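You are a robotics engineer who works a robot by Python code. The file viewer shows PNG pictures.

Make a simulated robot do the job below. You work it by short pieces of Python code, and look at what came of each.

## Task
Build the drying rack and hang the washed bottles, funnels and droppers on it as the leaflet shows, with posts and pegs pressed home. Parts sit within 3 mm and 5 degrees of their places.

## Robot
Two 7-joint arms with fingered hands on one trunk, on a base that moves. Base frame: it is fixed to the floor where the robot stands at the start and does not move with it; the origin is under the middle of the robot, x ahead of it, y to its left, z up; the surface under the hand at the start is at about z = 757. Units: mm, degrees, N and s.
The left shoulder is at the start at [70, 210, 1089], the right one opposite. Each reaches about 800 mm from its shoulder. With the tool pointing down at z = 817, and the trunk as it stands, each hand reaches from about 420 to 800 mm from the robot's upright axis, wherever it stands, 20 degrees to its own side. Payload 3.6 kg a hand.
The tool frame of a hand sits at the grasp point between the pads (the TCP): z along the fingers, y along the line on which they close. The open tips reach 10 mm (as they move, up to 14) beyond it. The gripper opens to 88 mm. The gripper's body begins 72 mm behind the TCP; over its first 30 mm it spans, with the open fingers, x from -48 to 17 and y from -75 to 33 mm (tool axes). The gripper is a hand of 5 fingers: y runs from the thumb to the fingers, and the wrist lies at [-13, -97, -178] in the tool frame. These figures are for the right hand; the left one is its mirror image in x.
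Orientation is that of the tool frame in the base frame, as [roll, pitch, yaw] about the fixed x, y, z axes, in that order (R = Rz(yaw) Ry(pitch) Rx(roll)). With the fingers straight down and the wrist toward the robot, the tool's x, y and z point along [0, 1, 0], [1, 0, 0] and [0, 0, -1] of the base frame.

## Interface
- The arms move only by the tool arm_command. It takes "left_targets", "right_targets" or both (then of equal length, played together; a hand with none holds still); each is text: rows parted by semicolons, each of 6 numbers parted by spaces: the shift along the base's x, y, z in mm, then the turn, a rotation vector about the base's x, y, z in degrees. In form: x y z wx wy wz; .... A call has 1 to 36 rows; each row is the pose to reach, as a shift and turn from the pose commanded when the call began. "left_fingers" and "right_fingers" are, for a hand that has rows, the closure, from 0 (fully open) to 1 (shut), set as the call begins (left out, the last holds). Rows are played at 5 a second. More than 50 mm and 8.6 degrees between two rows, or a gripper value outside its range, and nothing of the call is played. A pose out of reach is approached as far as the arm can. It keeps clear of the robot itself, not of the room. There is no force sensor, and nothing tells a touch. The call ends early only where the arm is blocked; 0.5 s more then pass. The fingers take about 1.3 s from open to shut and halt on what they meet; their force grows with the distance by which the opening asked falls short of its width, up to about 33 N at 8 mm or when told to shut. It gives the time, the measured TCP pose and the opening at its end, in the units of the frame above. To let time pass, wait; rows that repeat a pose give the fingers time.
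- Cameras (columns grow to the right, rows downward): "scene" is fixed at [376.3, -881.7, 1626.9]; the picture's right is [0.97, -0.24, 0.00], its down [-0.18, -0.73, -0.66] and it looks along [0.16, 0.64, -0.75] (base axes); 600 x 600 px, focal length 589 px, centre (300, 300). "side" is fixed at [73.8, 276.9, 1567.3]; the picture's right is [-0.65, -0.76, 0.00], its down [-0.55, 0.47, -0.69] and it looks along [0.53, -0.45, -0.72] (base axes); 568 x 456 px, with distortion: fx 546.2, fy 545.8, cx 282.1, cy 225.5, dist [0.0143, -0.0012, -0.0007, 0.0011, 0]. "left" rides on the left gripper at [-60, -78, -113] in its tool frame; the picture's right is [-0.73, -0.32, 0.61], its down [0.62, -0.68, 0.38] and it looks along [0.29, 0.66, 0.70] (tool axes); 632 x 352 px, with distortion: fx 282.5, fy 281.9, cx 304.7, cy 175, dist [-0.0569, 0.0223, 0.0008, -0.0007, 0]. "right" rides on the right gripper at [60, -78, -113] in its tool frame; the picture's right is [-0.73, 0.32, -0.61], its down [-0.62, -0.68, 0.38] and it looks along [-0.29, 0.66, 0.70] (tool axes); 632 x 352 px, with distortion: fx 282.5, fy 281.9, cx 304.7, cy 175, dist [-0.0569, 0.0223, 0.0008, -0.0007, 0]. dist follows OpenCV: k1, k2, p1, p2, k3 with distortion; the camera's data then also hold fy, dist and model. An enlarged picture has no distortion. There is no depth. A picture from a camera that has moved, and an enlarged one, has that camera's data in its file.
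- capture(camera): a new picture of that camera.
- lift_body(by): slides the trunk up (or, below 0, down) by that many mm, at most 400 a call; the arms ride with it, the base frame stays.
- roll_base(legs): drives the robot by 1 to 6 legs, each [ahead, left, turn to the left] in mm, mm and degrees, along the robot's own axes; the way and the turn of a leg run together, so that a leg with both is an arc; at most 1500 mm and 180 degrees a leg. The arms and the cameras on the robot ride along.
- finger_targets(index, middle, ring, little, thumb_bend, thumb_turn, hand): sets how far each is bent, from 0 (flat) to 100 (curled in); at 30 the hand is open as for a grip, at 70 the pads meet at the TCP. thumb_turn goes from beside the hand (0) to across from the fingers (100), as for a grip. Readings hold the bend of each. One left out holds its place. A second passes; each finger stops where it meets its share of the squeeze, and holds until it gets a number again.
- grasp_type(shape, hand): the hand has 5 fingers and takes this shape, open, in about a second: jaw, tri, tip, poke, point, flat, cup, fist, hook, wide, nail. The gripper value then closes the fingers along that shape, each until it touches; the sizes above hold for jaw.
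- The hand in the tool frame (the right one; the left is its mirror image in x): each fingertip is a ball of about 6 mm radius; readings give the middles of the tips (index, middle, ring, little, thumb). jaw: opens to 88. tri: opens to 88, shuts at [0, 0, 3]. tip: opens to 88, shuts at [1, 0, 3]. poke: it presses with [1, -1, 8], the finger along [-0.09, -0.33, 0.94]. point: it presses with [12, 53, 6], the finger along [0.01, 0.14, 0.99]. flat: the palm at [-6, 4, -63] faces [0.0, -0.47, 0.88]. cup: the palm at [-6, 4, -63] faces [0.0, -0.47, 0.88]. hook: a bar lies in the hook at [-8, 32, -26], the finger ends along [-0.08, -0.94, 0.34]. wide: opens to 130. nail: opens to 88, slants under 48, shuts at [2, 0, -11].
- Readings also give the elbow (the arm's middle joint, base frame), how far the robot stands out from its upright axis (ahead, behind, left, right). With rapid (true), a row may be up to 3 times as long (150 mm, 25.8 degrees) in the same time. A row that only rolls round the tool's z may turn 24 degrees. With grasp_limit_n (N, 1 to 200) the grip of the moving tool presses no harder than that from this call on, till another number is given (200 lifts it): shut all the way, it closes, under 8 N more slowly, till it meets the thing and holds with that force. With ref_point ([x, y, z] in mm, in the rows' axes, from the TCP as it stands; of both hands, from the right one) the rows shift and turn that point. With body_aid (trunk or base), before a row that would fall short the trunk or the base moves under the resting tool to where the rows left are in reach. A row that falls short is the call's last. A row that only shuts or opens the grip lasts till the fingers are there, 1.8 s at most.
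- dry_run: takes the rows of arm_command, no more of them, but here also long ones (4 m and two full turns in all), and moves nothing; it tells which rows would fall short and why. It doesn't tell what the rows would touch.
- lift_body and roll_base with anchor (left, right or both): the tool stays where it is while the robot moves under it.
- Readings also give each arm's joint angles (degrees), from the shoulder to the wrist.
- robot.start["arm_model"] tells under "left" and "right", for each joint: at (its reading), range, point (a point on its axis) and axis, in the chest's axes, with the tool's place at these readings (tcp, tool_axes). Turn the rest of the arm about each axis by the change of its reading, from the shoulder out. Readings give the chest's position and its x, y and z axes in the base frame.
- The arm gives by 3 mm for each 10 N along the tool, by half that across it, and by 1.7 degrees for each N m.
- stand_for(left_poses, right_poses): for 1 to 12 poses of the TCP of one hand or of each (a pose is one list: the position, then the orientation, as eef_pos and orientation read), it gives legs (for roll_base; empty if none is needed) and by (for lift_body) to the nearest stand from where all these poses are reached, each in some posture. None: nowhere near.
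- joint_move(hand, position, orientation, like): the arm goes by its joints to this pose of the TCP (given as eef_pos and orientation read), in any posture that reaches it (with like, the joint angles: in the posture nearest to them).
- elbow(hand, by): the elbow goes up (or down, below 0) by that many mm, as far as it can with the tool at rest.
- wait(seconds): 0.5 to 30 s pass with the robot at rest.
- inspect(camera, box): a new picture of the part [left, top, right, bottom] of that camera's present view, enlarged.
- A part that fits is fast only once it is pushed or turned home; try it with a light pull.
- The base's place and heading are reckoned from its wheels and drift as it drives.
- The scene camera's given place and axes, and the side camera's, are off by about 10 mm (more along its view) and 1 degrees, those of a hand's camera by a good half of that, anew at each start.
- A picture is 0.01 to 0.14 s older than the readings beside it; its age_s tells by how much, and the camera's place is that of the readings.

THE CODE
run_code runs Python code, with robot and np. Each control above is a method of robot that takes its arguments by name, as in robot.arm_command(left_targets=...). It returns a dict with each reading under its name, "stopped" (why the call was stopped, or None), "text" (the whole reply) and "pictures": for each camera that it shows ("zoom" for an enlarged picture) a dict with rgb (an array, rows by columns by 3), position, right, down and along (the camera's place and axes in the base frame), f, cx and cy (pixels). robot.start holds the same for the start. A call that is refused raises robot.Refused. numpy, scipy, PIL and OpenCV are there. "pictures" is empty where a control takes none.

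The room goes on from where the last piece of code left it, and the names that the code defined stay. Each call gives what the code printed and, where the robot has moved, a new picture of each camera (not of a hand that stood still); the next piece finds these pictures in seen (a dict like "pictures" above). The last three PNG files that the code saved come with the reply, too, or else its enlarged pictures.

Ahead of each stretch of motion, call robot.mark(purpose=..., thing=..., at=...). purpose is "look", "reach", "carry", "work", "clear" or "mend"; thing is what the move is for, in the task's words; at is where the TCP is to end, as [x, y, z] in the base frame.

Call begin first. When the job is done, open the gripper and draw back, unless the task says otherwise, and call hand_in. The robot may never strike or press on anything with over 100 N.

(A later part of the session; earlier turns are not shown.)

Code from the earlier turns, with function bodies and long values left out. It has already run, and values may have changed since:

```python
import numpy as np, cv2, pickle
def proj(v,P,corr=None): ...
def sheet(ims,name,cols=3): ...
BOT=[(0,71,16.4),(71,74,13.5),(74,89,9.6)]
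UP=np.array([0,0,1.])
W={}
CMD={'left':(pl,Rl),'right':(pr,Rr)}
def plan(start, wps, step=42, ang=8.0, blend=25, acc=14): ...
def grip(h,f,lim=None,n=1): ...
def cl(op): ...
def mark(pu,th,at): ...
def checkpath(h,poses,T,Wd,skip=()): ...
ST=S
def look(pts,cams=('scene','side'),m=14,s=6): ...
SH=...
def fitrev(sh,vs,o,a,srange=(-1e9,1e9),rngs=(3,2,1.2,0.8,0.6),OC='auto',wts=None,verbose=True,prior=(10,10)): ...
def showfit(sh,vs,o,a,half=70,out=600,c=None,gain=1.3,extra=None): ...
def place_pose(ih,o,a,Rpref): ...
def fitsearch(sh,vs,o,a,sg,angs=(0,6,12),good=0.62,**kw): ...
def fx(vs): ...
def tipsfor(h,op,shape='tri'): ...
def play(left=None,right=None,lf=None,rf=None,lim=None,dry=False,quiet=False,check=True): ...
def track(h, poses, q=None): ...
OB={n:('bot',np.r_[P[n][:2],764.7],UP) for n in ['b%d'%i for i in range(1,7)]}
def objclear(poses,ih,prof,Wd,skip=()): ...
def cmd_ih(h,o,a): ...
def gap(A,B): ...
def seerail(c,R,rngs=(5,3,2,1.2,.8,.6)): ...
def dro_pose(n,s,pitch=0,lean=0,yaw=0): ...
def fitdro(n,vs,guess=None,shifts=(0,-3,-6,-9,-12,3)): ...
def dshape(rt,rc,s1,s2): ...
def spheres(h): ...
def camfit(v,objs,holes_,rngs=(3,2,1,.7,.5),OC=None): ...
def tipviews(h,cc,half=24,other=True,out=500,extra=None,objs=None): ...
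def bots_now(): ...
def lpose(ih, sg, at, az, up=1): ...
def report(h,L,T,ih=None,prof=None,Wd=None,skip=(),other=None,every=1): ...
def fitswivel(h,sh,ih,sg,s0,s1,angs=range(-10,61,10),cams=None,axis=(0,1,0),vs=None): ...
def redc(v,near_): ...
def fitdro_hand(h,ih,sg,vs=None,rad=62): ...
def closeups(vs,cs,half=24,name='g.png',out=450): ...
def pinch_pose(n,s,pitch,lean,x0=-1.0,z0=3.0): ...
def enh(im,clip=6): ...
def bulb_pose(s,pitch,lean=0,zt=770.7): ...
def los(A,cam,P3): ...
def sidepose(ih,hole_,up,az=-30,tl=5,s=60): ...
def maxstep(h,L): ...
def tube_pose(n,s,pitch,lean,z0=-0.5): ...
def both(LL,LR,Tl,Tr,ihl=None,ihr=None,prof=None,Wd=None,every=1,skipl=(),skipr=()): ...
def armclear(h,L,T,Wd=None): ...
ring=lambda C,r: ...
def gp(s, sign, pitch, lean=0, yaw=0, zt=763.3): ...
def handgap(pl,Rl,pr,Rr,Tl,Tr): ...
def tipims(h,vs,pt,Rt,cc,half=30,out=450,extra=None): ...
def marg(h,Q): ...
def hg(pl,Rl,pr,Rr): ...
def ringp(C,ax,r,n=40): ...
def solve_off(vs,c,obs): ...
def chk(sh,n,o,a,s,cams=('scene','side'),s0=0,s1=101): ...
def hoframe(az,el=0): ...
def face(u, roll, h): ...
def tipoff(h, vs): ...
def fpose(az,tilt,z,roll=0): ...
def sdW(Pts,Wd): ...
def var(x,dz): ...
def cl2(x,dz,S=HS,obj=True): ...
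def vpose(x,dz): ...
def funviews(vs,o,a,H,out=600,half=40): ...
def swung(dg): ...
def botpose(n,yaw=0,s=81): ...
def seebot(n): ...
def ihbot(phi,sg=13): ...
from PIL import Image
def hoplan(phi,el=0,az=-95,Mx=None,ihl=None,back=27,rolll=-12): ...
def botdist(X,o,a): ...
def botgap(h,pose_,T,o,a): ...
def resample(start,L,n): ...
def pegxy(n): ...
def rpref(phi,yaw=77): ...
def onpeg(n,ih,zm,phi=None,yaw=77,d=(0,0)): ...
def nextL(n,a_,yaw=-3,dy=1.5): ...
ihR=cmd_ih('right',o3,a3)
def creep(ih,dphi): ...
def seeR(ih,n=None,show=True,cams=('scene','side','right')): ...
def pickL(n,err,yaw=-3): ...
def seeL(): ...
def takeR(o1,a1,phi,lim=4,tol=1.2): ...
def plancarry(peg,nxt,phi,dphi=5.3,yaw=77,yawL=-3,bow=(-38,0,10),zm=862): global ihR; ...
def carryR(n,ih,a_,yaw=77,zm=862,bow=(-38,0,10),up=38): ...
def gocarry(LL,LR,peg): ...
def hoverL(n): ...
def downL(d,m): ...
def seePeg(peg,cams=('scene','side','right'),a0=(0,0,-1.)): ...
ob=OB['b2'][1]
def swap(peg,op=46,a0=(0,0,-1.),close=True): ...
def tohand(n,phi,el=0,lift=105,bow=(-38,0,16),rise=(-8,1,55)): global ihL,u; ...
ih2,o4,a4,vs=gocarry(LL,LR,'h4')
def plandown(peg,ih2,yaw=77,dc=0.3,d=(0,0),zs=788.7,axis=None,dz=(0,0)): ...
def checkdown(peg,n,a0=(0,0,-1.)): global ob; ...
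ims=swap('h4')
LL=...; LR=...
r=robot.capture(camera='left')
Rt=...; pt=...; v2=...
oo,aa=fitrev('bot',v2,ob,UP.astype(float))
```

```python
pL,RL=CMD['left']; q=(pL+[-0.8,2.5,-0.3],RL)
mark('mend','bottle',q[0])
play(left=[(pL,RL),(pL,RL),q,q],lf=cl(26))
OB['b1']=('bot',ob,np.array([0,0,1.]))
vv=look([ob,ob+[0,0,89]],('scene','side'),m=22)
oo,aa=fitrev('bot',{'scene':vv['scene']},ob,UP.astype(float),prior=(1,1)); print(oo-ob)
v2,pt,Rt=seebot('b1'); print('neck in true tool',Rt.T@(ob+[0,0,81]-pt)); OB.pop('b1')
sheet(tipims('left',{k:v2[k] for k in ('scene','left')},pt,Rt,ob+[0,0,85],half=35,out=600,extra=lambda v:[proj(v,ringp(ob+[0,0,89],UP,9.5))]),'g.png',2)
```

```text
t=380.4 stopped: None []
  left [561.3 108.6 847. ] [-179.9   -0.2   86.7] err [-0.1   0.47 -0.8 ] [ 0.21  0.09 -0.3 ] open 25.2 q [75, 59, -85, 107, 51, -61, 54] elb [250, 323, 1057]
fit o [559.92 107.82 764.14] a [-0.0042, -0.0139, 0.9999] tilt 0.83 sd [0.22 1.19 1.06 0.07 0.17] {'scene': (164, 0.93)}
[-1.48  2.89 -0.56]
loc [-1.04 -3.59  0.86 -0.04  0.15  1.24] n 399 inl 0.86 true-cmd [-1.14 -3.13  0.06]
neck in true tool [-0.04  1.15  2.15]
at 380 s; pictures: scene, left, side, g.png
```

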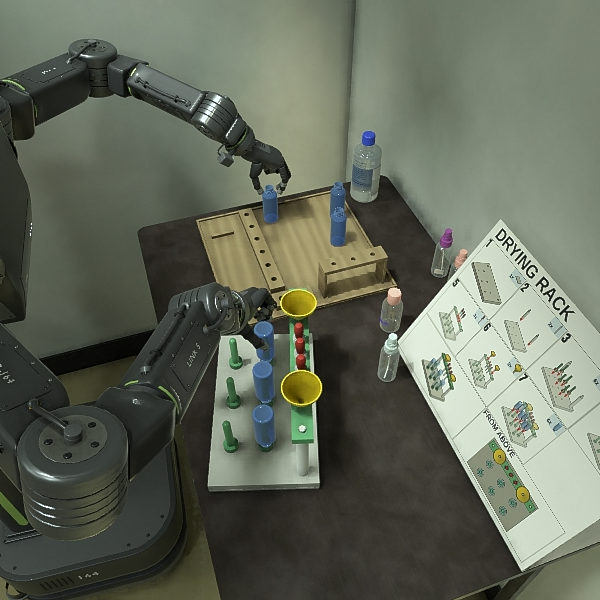

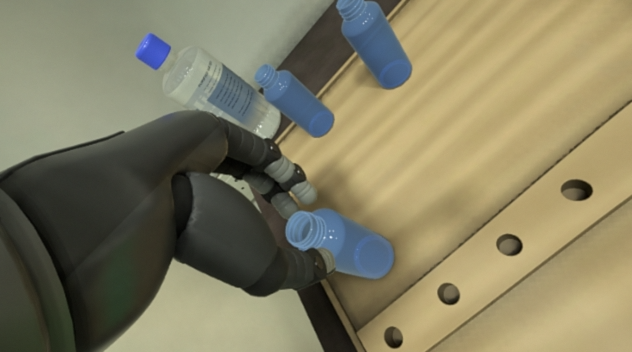

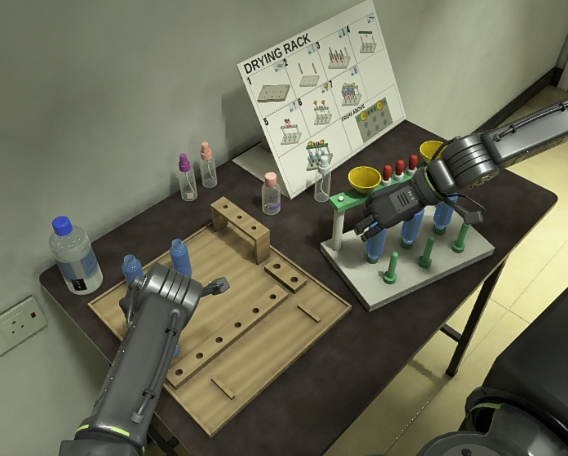

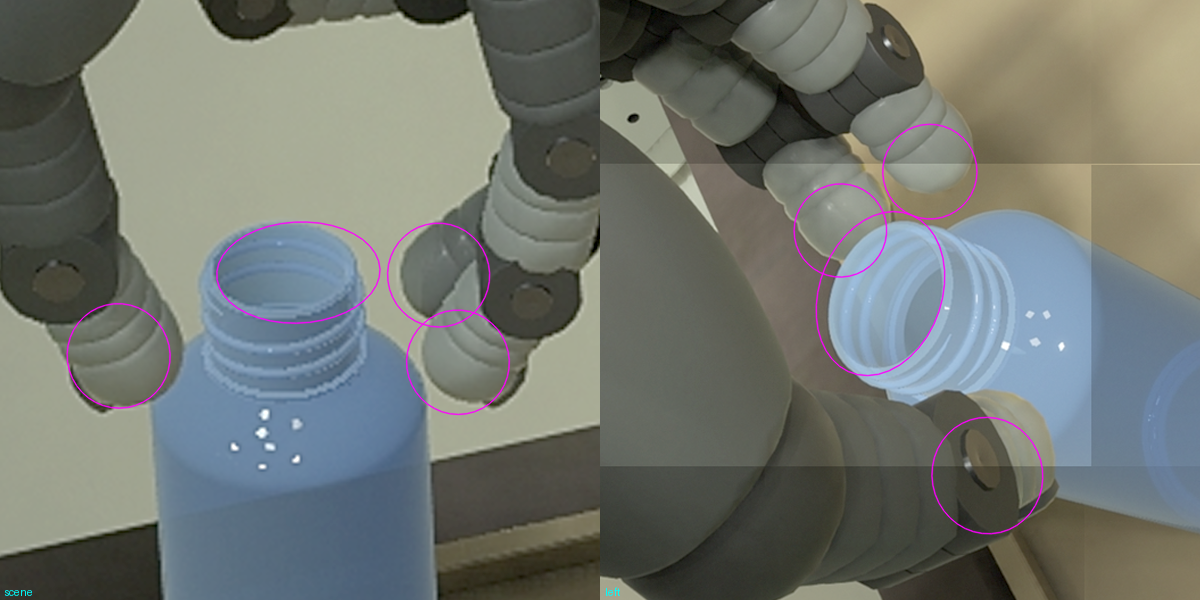

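```python
mark('reach','bottle',CMD['left'][0])
grip('left',1,5); print(ST['left_bend'],ST['left_fingertips'])
LL,LR=tohand('b1',0,el=12)
v2=look([ob,ob+[0,0,89]],('scene','left'),m=22)
sheet(showfit('bot',v2,ob,UP,half=60),'g.png',2)
```

```text
t=381.9 stopped: None []
  left [561.4 108.7 847.3] [-179.9   -0.2   87. ] err [ 0.    0.57 -0.5 ] [0.2  0.09 0.  ] open 11.8 q [75, 59, -85, 107, 51, -61, 54] elb [250, 323, 1057]
[65.0, 64.0, 98.0, 99.0, 65.0, 100.0] [[-6.6, 10.9, 3.5], [6.7, 12.9, 2.7], [20.2, -6.3, -51.1], [30.1, -5.2, -56.6], [0.0, -13.8, 2.4]]
22 (np.float64(28.3), np.float64(6.77)) (np.float64(20.9), np.float64(7.66)) objL (44.7, 'pegholder') handL (72.6, 'pegholder', 'thumbtip')
handR [(2.9, 'Bh4'), (3.3, 'Bh4'), (14.2, 'Bh4'), (31.3, 'Fr2'), (35.7, 'Fr2'), (39.7, 'Fr2'), (43.9, 'Fr2'), (47.4, 'Fr2'), (50.7, 'Fr2'), (54.3, 'Fr2'), (57.3, 'Fr2'), (58.8, 'Fr2'), (59.2, 'Fr2'), (60.3, 'Fr2')]
bottle-right 12.0
elbow y 346.0 wd 298.0
22 rows; ['every row is in reach']
at 382 s; pictures: scene, left, side, g.png
```

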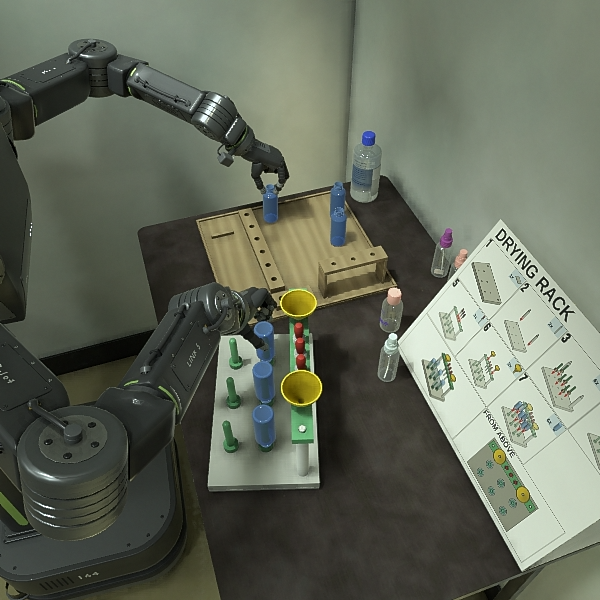

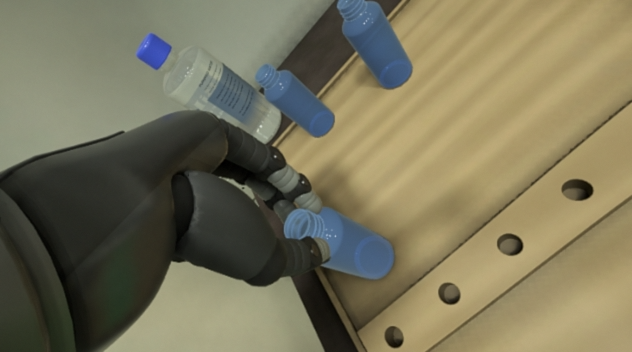

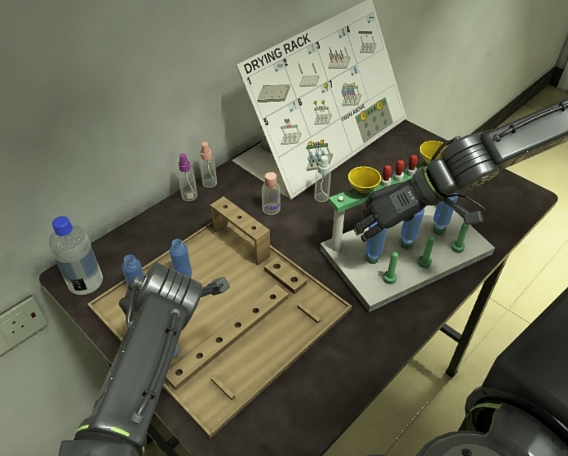

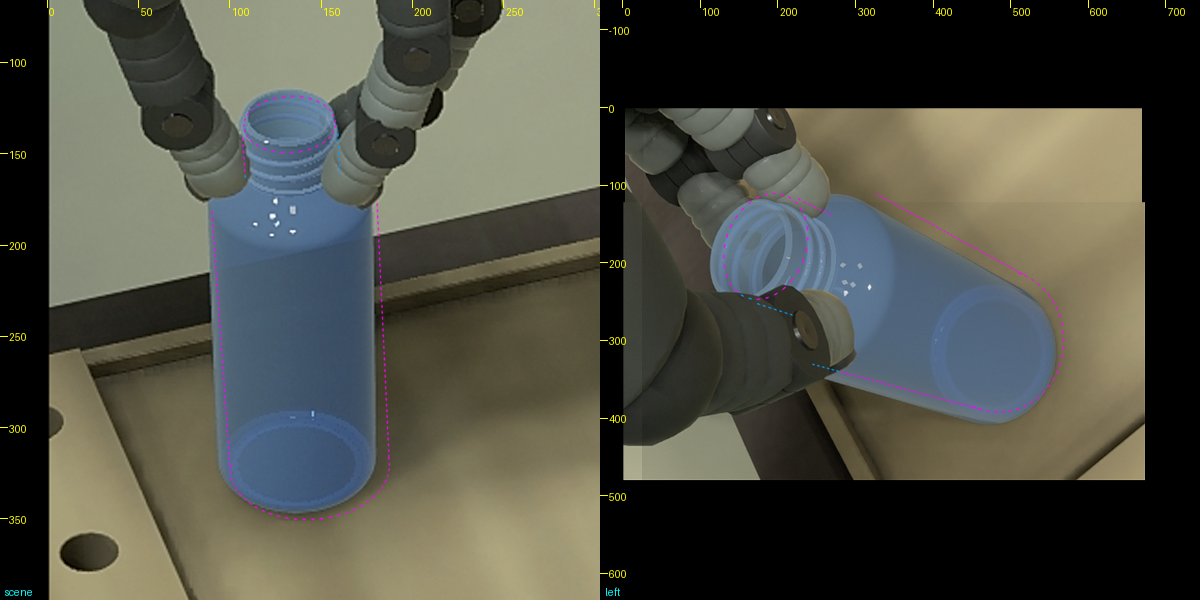

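```python
mark('carry','bottle',LL[-1][0])
play(left=LL,right=LR)
o1,a1=seeL()
```

```text
t=386.8 stopped: None []
  left [541.   -7.5 961.3] [ -37.    69.9 -131.6] err [-0.27  0.82  0.5 ] [ 0.01 -0.08  0.08] open 12.8 q [25, 47, -32, 100, 143, -27, 22] elb [187, 293, 909]
  right [ 532.5 -109.2  980.5] [-178.3  -78.    83.3] err [-0.64  0.09 -0.74] [ 0.04  0.35 -0.04] open 45.4 q [50, 40, -59, 116, 28, -29, 118] elb [270, -520, 946]
fit o [532.99 -90.31 978.91] a [0.1045, 0.9695, -0.2218] tilt 77.18 sd [0.04 0.05 0.07 0.06 0.08] {'scene': (140, 0.92), 'side': (140, 0.92)}
 score 0.85
dev [-0.9   2.36  1.21] ih (array([ 5.97, -2.89, 84.11]), array([-0.06,  0.04, -1.  ])) [66.0, 64.0, 100.0, 100.0, 64.0, 100.0]
at 387 s; pictures: scene, right, left, side, g.png
```

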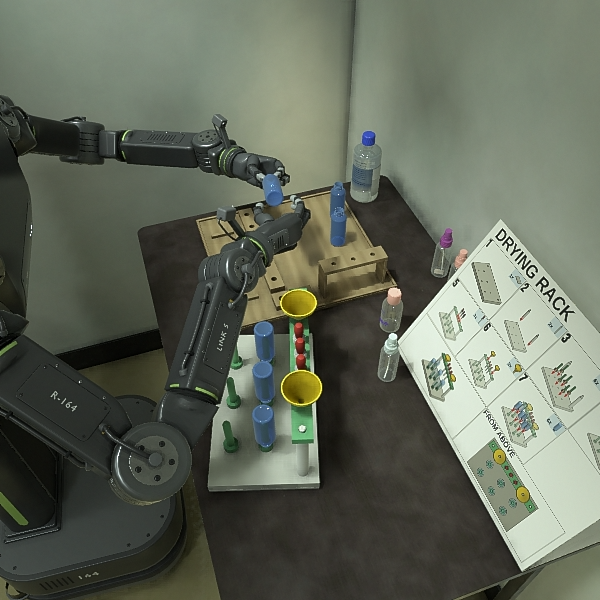

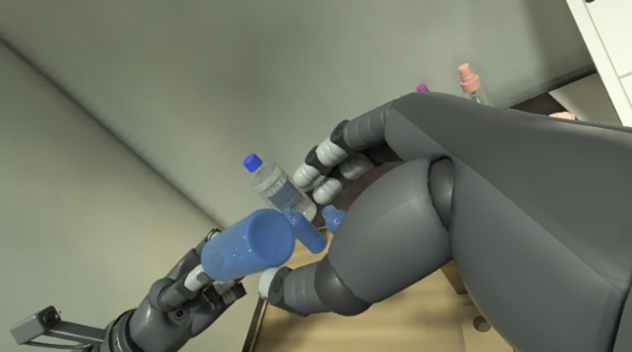

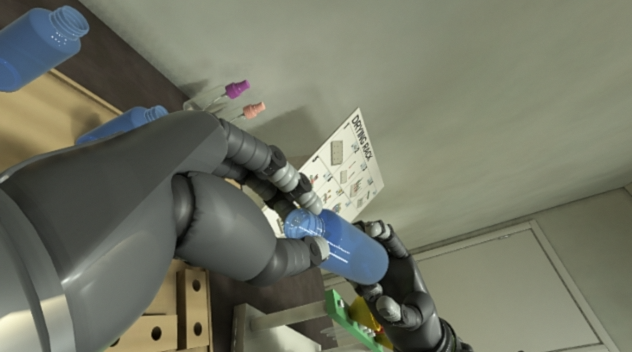

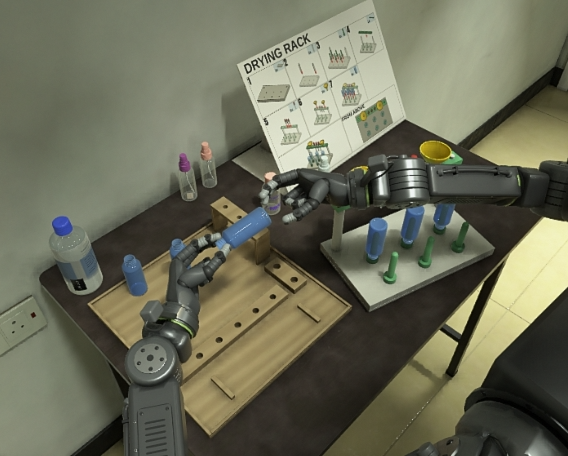

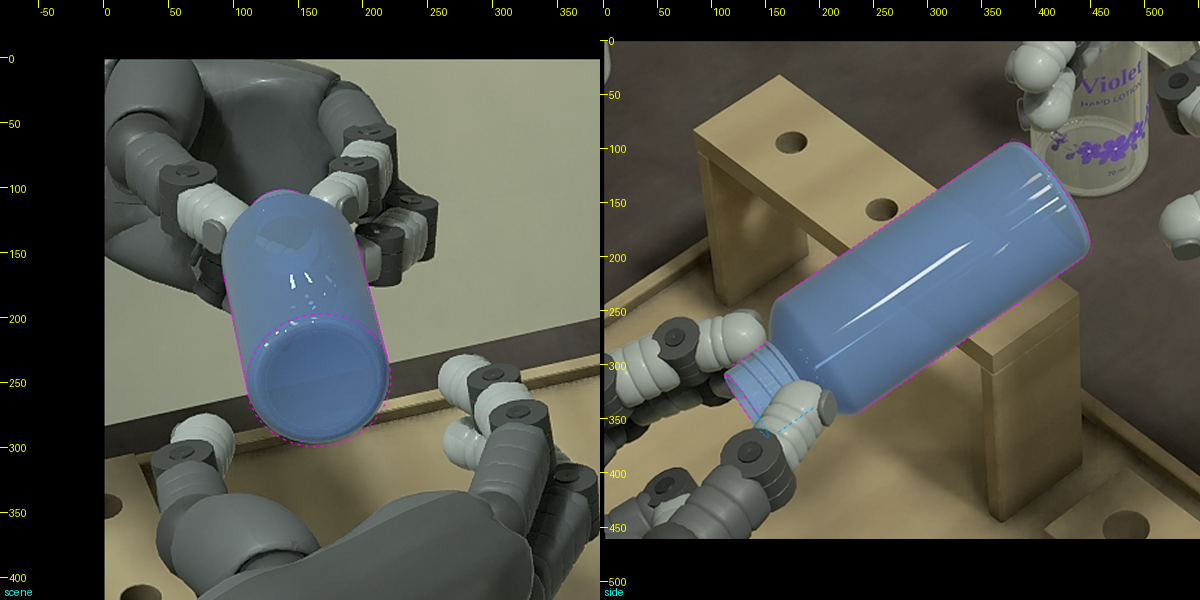

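```python
o2,a2=takeR(o1,a1,0)
for yaw in (62,77):
    LL,LR=plancarry('h3','b6',0,dphi=0,yaw=yaw,bow=(-25,0,10))
    print([objclear([x],ihR,BOT,W,())[:2] for x in LR[8:]])
    print('arm',armclear('right',LR,tipsfor('right',27)))
Image.new('RGB',(8,8)).save('g.png')
```

```text
3 [6.7, 5.4, 5.4]
t=387.9 stopped: None []
  right [534.8 -81.2 977.4] [179.6 -77.4  84.2] err [ 0.07 -0.51  0.71] [ 0.23  0.13 -0.09] open 45.4 q [48, 34, -58, 114, 23, -34, 118] elb [276, -493, 930]
fit o [533.   -90.5  978.89] a [0.1036, 0.9695, -0.2222] tilt 77.16 sd [0.04 0.05 0.06 0.05 0.07] {'scene': (146, 0.86), 'side': (144, 0.88)}
off axis [ 0.07 -0.02  0.  ] s 13.182081509727553
t=389.5 stopped: None []
  right [534.9 -81.2 977.3] [179.6 -77.4  84.2] err [ 0.17 -0.51  0.61] [ 0.23  0.13 -0.09] open 25.4 q [48, 34, -58, 114, 23, -34, 118] elb [276, -493, 930]
[59.0, 60.0, 98.0, 99.0, 56.0, 100.0] [[7.3, 17.0, 3.0], [-8.0, 17.0, 3.8], [-21.0, -6.0, -49.5], [-29.6, -6.8, -55.5], [-0.1, -22.9, 2.6]]
18 (np.float64(30.1), np.float64(7.56)) objR (39.1, 'Bh6') handR (44.8, 'Fr2', 'palm') wd 321.0
 seat 27 [(17.6, 'Bh6', 'ring'), (33.6, 'Fr6', 'palm'), (37.0, 'h6', 'middletip'), (37.2, 'Bh5', 'middle')]
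 seat 44 [(17.6, 'Bh6', 'ring'), (32.5, 'Bh5', 'middle'), (33.6, 'Fr6', 'palm'), (37.7, 'h2', 'indextip')]
 q [ 91.  94. -87. 125. 113. -62. -35.   0.] [ 84.  93. -95. 124. 107. -50. -40.   0.]
(np.float64(16.6), np.float64(7.69)) handL (18.4, 'b6', 'indextip') pick [(45.1, 'b5', 'little'), (73.9, 'tray', 'indextip'), (81.9, 'table', 'indextip'), (95.6, 'stand', 'index')] elbow y 312.0 [ 82.  26. -90.  69.  58. -57.  50.   0.]
18 rows; ['every row is in reach']
True
[(63.5, 'Bh4'), (58.0, 'Bh4'), (60.3, 'Bh4'), (51.1, 'Bh5'), (49.3, 'Bh5'), (47.3, 'Bh6'), (39.1, 'Bh6'), (33.3, 'Bh6'), (19.7, 'h3'), (11.6, 'h3')]
arm (61.4, 'Fr2', 0)
19 (np.float64(27.9), np.float64(7.65)) objR (39.2, 'Bh6') handR (43.9, 'Fr2', 'palm') wd 340.0
 seat 27 [(21.4, 'Bh6', 'ring'), (37.7, 'Fr6', 'palm'), (40.8, 'h2', 'middle'), (41.7, 'Bh5', 'middle')]
 seat 44 [(21.4, 'Bh6', 'ring'), (35.2, 'h2', 'middle'), (37.7, 'Fr6', 'palm'), (38.2, 'Bh5', 'middle')]
 q [ 87.  90. -83. 120. 120. -69. -52.   0.] [ 80.  89. -90. 119. 116. -58. -58.   0.]
(np.float64(15.3), np.float64(7.29)) handL (18.4, 'b6', 'indextip') pick [(45.1, 'b5', 'little'), (73.9, 'tray', 'indextip'), (81.9, 'table', 'indextip'), (95.6, 'stand', 'index')] elbow y 312.0 [ 82.  26. -90.  69.  57. -57.  49.   0.]
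19 rows; ['every row is in reach']
True
[(70.3, 'Bh4'), (63.0, 'Bh4'), (60.4, 'Bh4'), (61.8, 'Bh5'), (51.3, 'Bh5'), (51.8, 'Bh5'), (47.6, 'Bh6'), (39.2, 'Bh6'), (33.1, 'Bh6'), (19.9, 'h3'), (11.6, 'h3')]
arm (61.2, 'Fr2', 1)
at 390 s; pictures: scene, right, side, g.png
```

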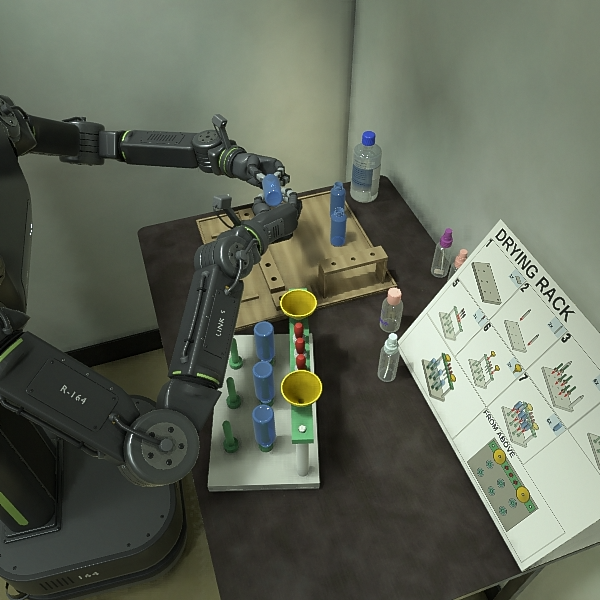

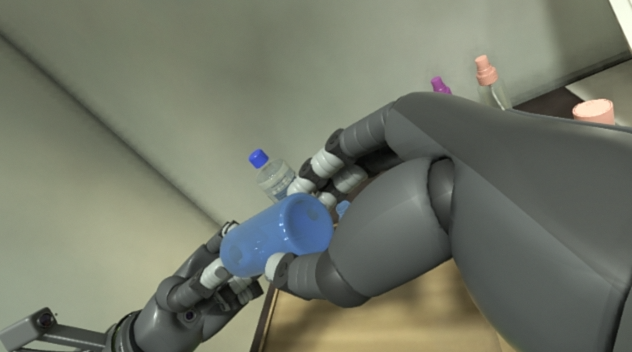

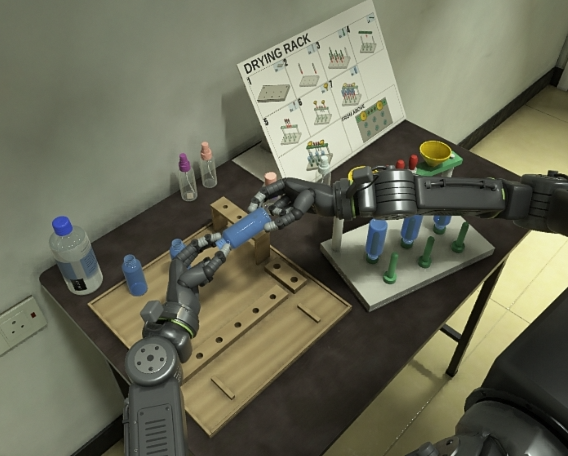

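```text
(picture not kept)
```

```python
print(OB['h3'],OB['h2'],OB['h1'])
YF=68
LL,LR=plancarry('h3','b6',0,dphi=0,yaw=YF,bow=(-20,0,8))
mark('clear','bottle',CMD['left'][0])
grip('left',cl(32))
vs=look([o2,o2+a2*89],('scene','side'),m=24)
o3,a3=fitrev('bot',fx(vs),o2,a2,rngs=(5,3,2,1.2,0.8))
ih=cmd_ih('right',o3,a3); print(ih,ST['right_bend'])
assert np.degrees(np.arccos(a3@a2))<6 and np.linalg.norm(o3-o2)<4
mark('carry','bottle',LR[-1][0])
play(left=LL,right=LR)
o_,a_=CMD['right'][0]+CMD['right'][1]@ihR[0],CMD['right'][1]@ihR[1]
vs=look([o_,o_+a_*165],('scene','side','right'),m=22)
sheet(showfit('bot',vs,o_,a_,half=90,c=o_+a_*70),'g.png',3)
```

```text
('peg', array([ 376.56, -433.17,  779.17]), array([0., 0., 1.])) ('peg', array([ 394.45, -355.2 ,  779.16]), array([0., 0., 1.])) ('peg', array([ 412.32, -277.22,  779.17]), array([0., 0., 1.]))
18 (np.float64(29.5), np.float64(7.76)) objR (39.4, 'Bh6') handR (43.6, 'Fr2', 'palm') wd 333.0
 seat 27 [(19.4, 'Bh6', 'ring'), (34.9, 'Fr6', 'palm'), (38.6, 'Bh5', 'middle'), (39.3, 'h6', 'middletip')]
 seat 44 [(19.4, 'Bh6', 'ring'), (34.3, 'Bh5', 'middle'), (34.9, 'Fr6', 'palm'), (37.6, 'h2', 'middle')]
 q [ 92.  92. -88. 123. 116. -65. -42.   0.] [ 85.  91. -95. 122. 111. -53. -48.   0.]
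(np.float64(16.6), np.float64(7.69)) handL (18.4, 'b6', 'indextip') pick [(45.1, 'b5', 'little'), (73.9, 'tray', 'indextip'), (81.9, 'table', 'indextip'), (95.6, 'stand', 'index')] elbow y 312.0 [ 82.  26. -90.  69.  58. -57.  50.   0.]
18 rows; ['every row is in reach']
True
t=391.4 stopped: None []
  left [541.1  -7.6 961.3] [ -37.    69.9 -131.6] err [-0.17  0.72  0.5 ] [ 0.01 -0.08  0.08] open 31.1 q [25, 47, -32, 100, 143, -27, 22] elb [187, 293, 909]
fit o [531.68 -90.34 979.  ] a [0.1136, 0.9697, -0.216] tilt 77.52 sd [0.06 0.04 0.06 0.07 0.07] {'scene': (113, 0.82), 'side': (138, 0.88)}
(array([  0.06,  -2.  , -10.19]), array([0.01, 0.01, 1.  ])) [59.0, 60.0, 99.0, 100.0, 56.0, 100.0]
t=396.0 stopped: None []
  left [681.7  -4.9 879.4] [179.9  -0.1  86.8] err [-0.7  -0.92  0.3 ] [ 0.09 -0.11 -0.2 ] open 31.2 q [81, 28, -82, 72, 55, -64, 46] elb [352, 193, 1055]
  right [ 376.  -429.6  941.2] [-179.9   -0.1  158. ] err [-0.68  1.14  0.  ] [-0.06  0.13  0.  ] open 24.6 q [87, 92, -83, 124, 116, -64, -41] elb [86, -652, 1104]
at 396 s; pictures: scene, right, left, side, g.png
```

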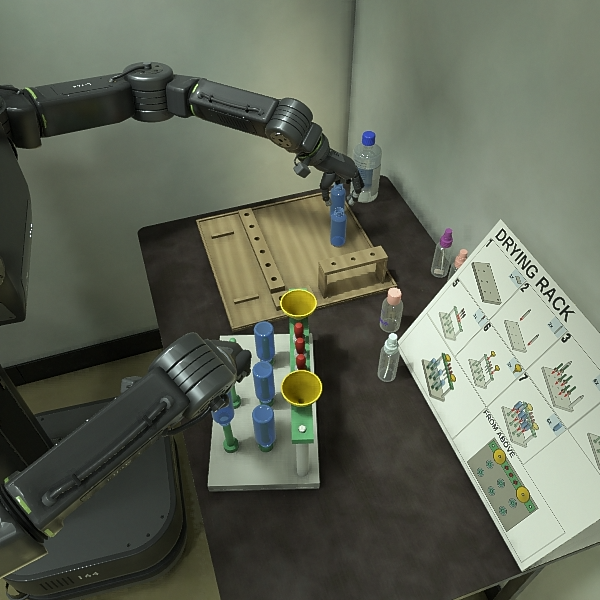

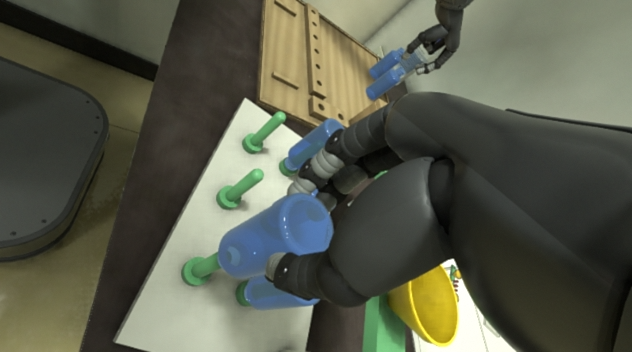

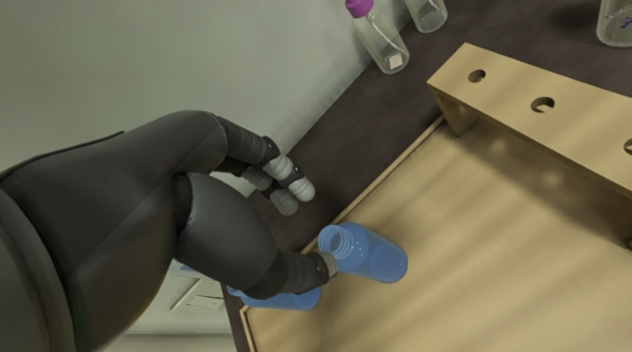

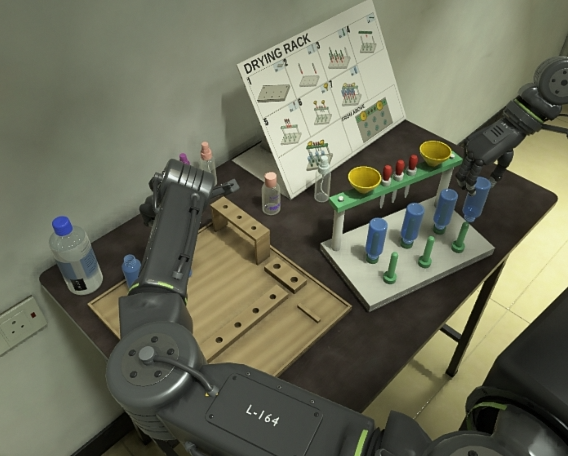

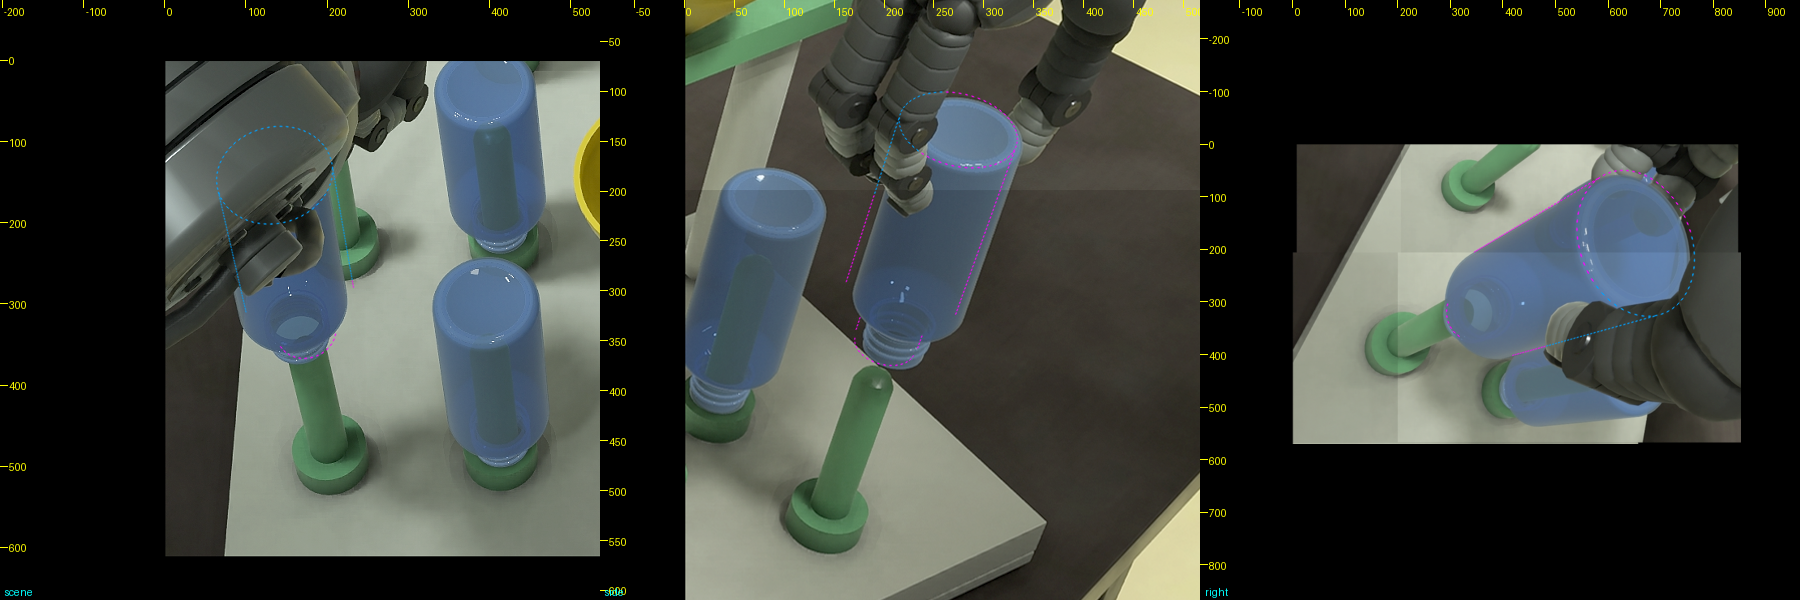

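```python
print(SH['peg'] if 'peg' in SH else '')
o4,a4=fitsearch('bot',fx(vs),o_,a_,13)
ih2=cmd_ih('right',o4,a4); print(ih2,'mouth',o4+a4*89,'off',(o4+a4*89)[:2]-pegxy('h3'))
vp=look([OB['h3'][1],OB['h3'][1]+[0,0,75]],('scene','side'),m=18)
op_,ap_=fitrev('peg',vp,OB['h3'][1],np.array([-0.021,0.024,1.])/np.linalg.norm([-0.021,0.024,1.])); print('peg base off',op_-OB['h3'][1],'top off',(op_+ap_*72-OB['h3'][1]))
ims=showfit('bot',fx(vs),o4,a4,half=60)+showfit('peg',vp,op_,ap_,half=50)
ims2,err=hoverL('b6'); sheet(ims+[ims2[0],ims2[2]],'g.png',3)
```

```text
{'segs': [(0, 10, 12, 12), (10, 66, 6.2, 6.2), (-11, 0, 5, 5)], 'rims': [(0, 12, -1), (10, 12, 1), (-11, 5, -1)]}
fit o [ 374.45 -433.63  950.33] a [-0.0035, -0.0075, -1.0] tilt 0.47 sd [0.08 0.15 0.12 0.07 0.12] {'scene': (15, 1.0), 'side': (129, 0.88)}
 score 0.90
(array([ 0.99, -3.51, -9.13]), array([ 0.  , -0.01,  1.  ])) mouth [ 374.14 -434.29  861.34] off [-2.42 -1.12]
fit o [ 376.54 -433.02  779.45] a [-0.0167, 0.0202, 0.9997] tilt 1.50 sd [0.03 0.05 0.05 0.06 0.18] {'scene': (144, 0.94), 'side': (150, 0.97)}
peg base off [-0.02  0.15  0.29] top off [-1.22  1.61 72.26]
loc [-0.4  -1.55 -0.15 -0.03 -0.43  0.25] n 290 inl 0.9 true-cmd [-1.09 -2.46  0.15]
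neck in true tool [ 1.66  0.69 33.56]
at 396 s; pictures: g.png
```

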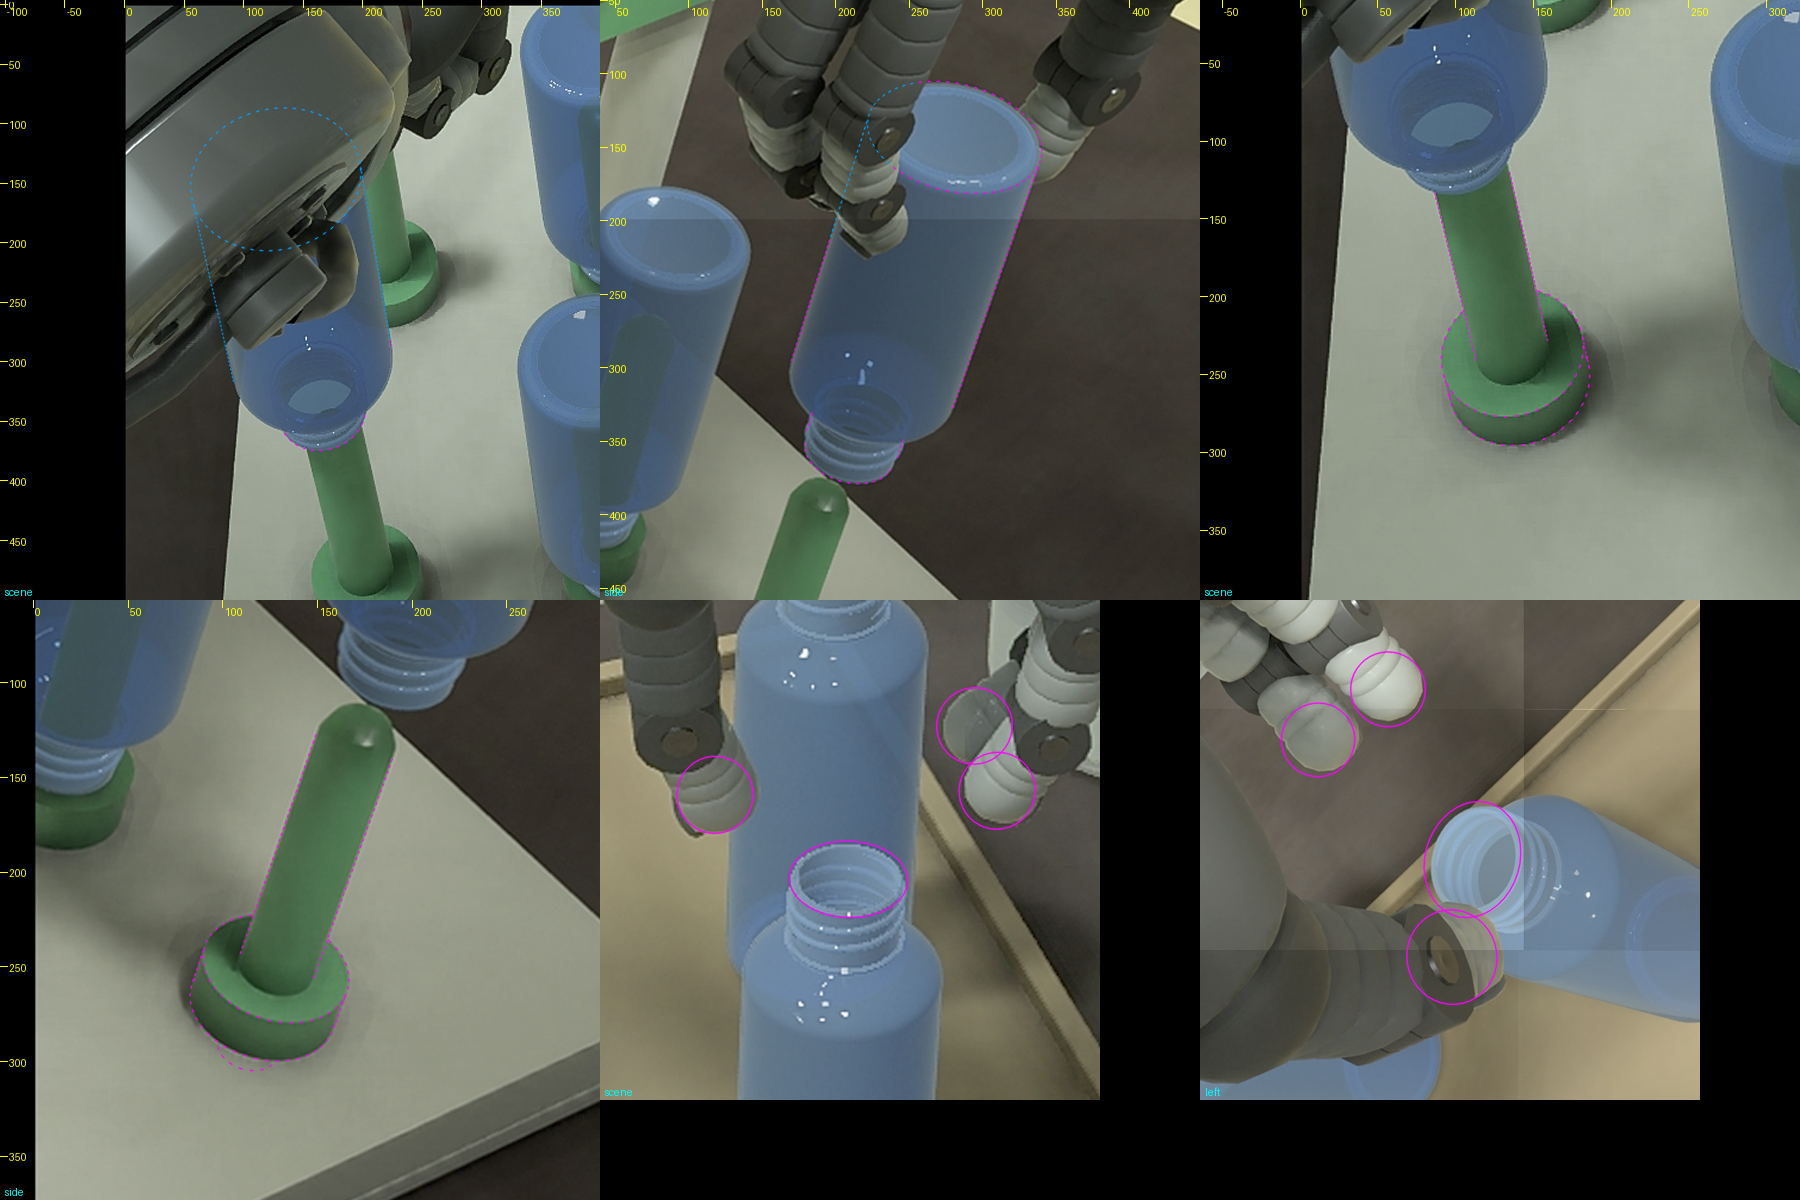

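```python
def onpeg2(n,ih,zm,yaw,d=(0,0),ax=(0,0,1.)):
    ax=np.array(ax,float); ax/=np.linalg.norm(ax); m=np.r_[pegxy(n)+d,zm]
    return place_pose(ih,m+ax*89,-ax,rpref(0,yaw))
ax3=(-0.018,0.022,1.)
A1=onpeg2('h3',ih2,858,YF,(-1.3,1.6),ax3); A2=onpeg2('h3',ih2,840,YF,(-1.1,1.35),ax3); S=onpeg2('h3',ih2,789.0,YF,(0.5,-0.55),ax3)
LR=plan(CMD['right'],[(A1[0],A1[1],4,2),(A2[0],A2[1],8,2),(S[0]+[0,0,7],S[1],16,2),(S[0],S[1],5)],ang=7.8)
print(len(LR),[((p+R@ih2[0]+R@ih2[1]*89)-np.r_[pegxy('h3'),0]).round(1).tolist() for p,R in LR],checkpath('right',LR,tipsfor('right',46),W,('h3',))[0])
LL=downL([0.8,0.6],len(LR))
mark('carry','bottle',LR[-1][0])
play(left=LL,right=LR)
checkdown('h3','b6',a0=-np.array(ax3))
```

```text
9 [[-1.9, 0.2, 859.7], [-1.3, 1.3, 857.8], [-1.2, 1.5, 850.7], [-1.1, 1.4, 842.8], [-0.8, 1.0, 832.0], [-0.2, 0.3, 816.3], [0.3, -0.3, 800.9], [0.5, -0.6, 793.6], [0.5, -0.6, 789.0]] (21.2, 'Bh6', 'ring')
t=398.4 stopped: None []
  left [682.4  -3.2 849.2] [179.9   0.   86.8] err [-0.8   0.18  0.4 ] [-0.01 -0.1  -0.2 ] open 31.2 q [78, 27, -84, 70, 54, -60, 47] elb [350, 191, 1043]
  right [ 378.5 -429.8  869.8] [-179.5    1.2  157.9] err [ 0.62 -0.79  0.96] [-0.08  0.31 -0.12] open 24.6 q [79, 91, -89, 124, 109, -52, -46] elb [88, -647, 1098]
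fit o [ 376.78 -431.97  879.03] a [0.0042, -0.0191, -0.9998] tilt 1.12 sd [0.07 0.13 0.1  0.07 0.09] {'scene': (7, 1.0), 'side': (121, 0.85)}
mouth off [ 0.6  -0.5   0.75] top off [0.23 1.2 ]
[60.0, 60.0, 99.0, 100.0, 56.0, 100.0]
loc [-1.56 -1.9   0.25 -0.07 -0.33  0.23] n 259 inl 0.9 true-cmd [-2.35 -1.72  0.65]
neck in true tool [0.4  1.51 3.76]
at 398 s; pictures: scene, right, left, side, g.png
```

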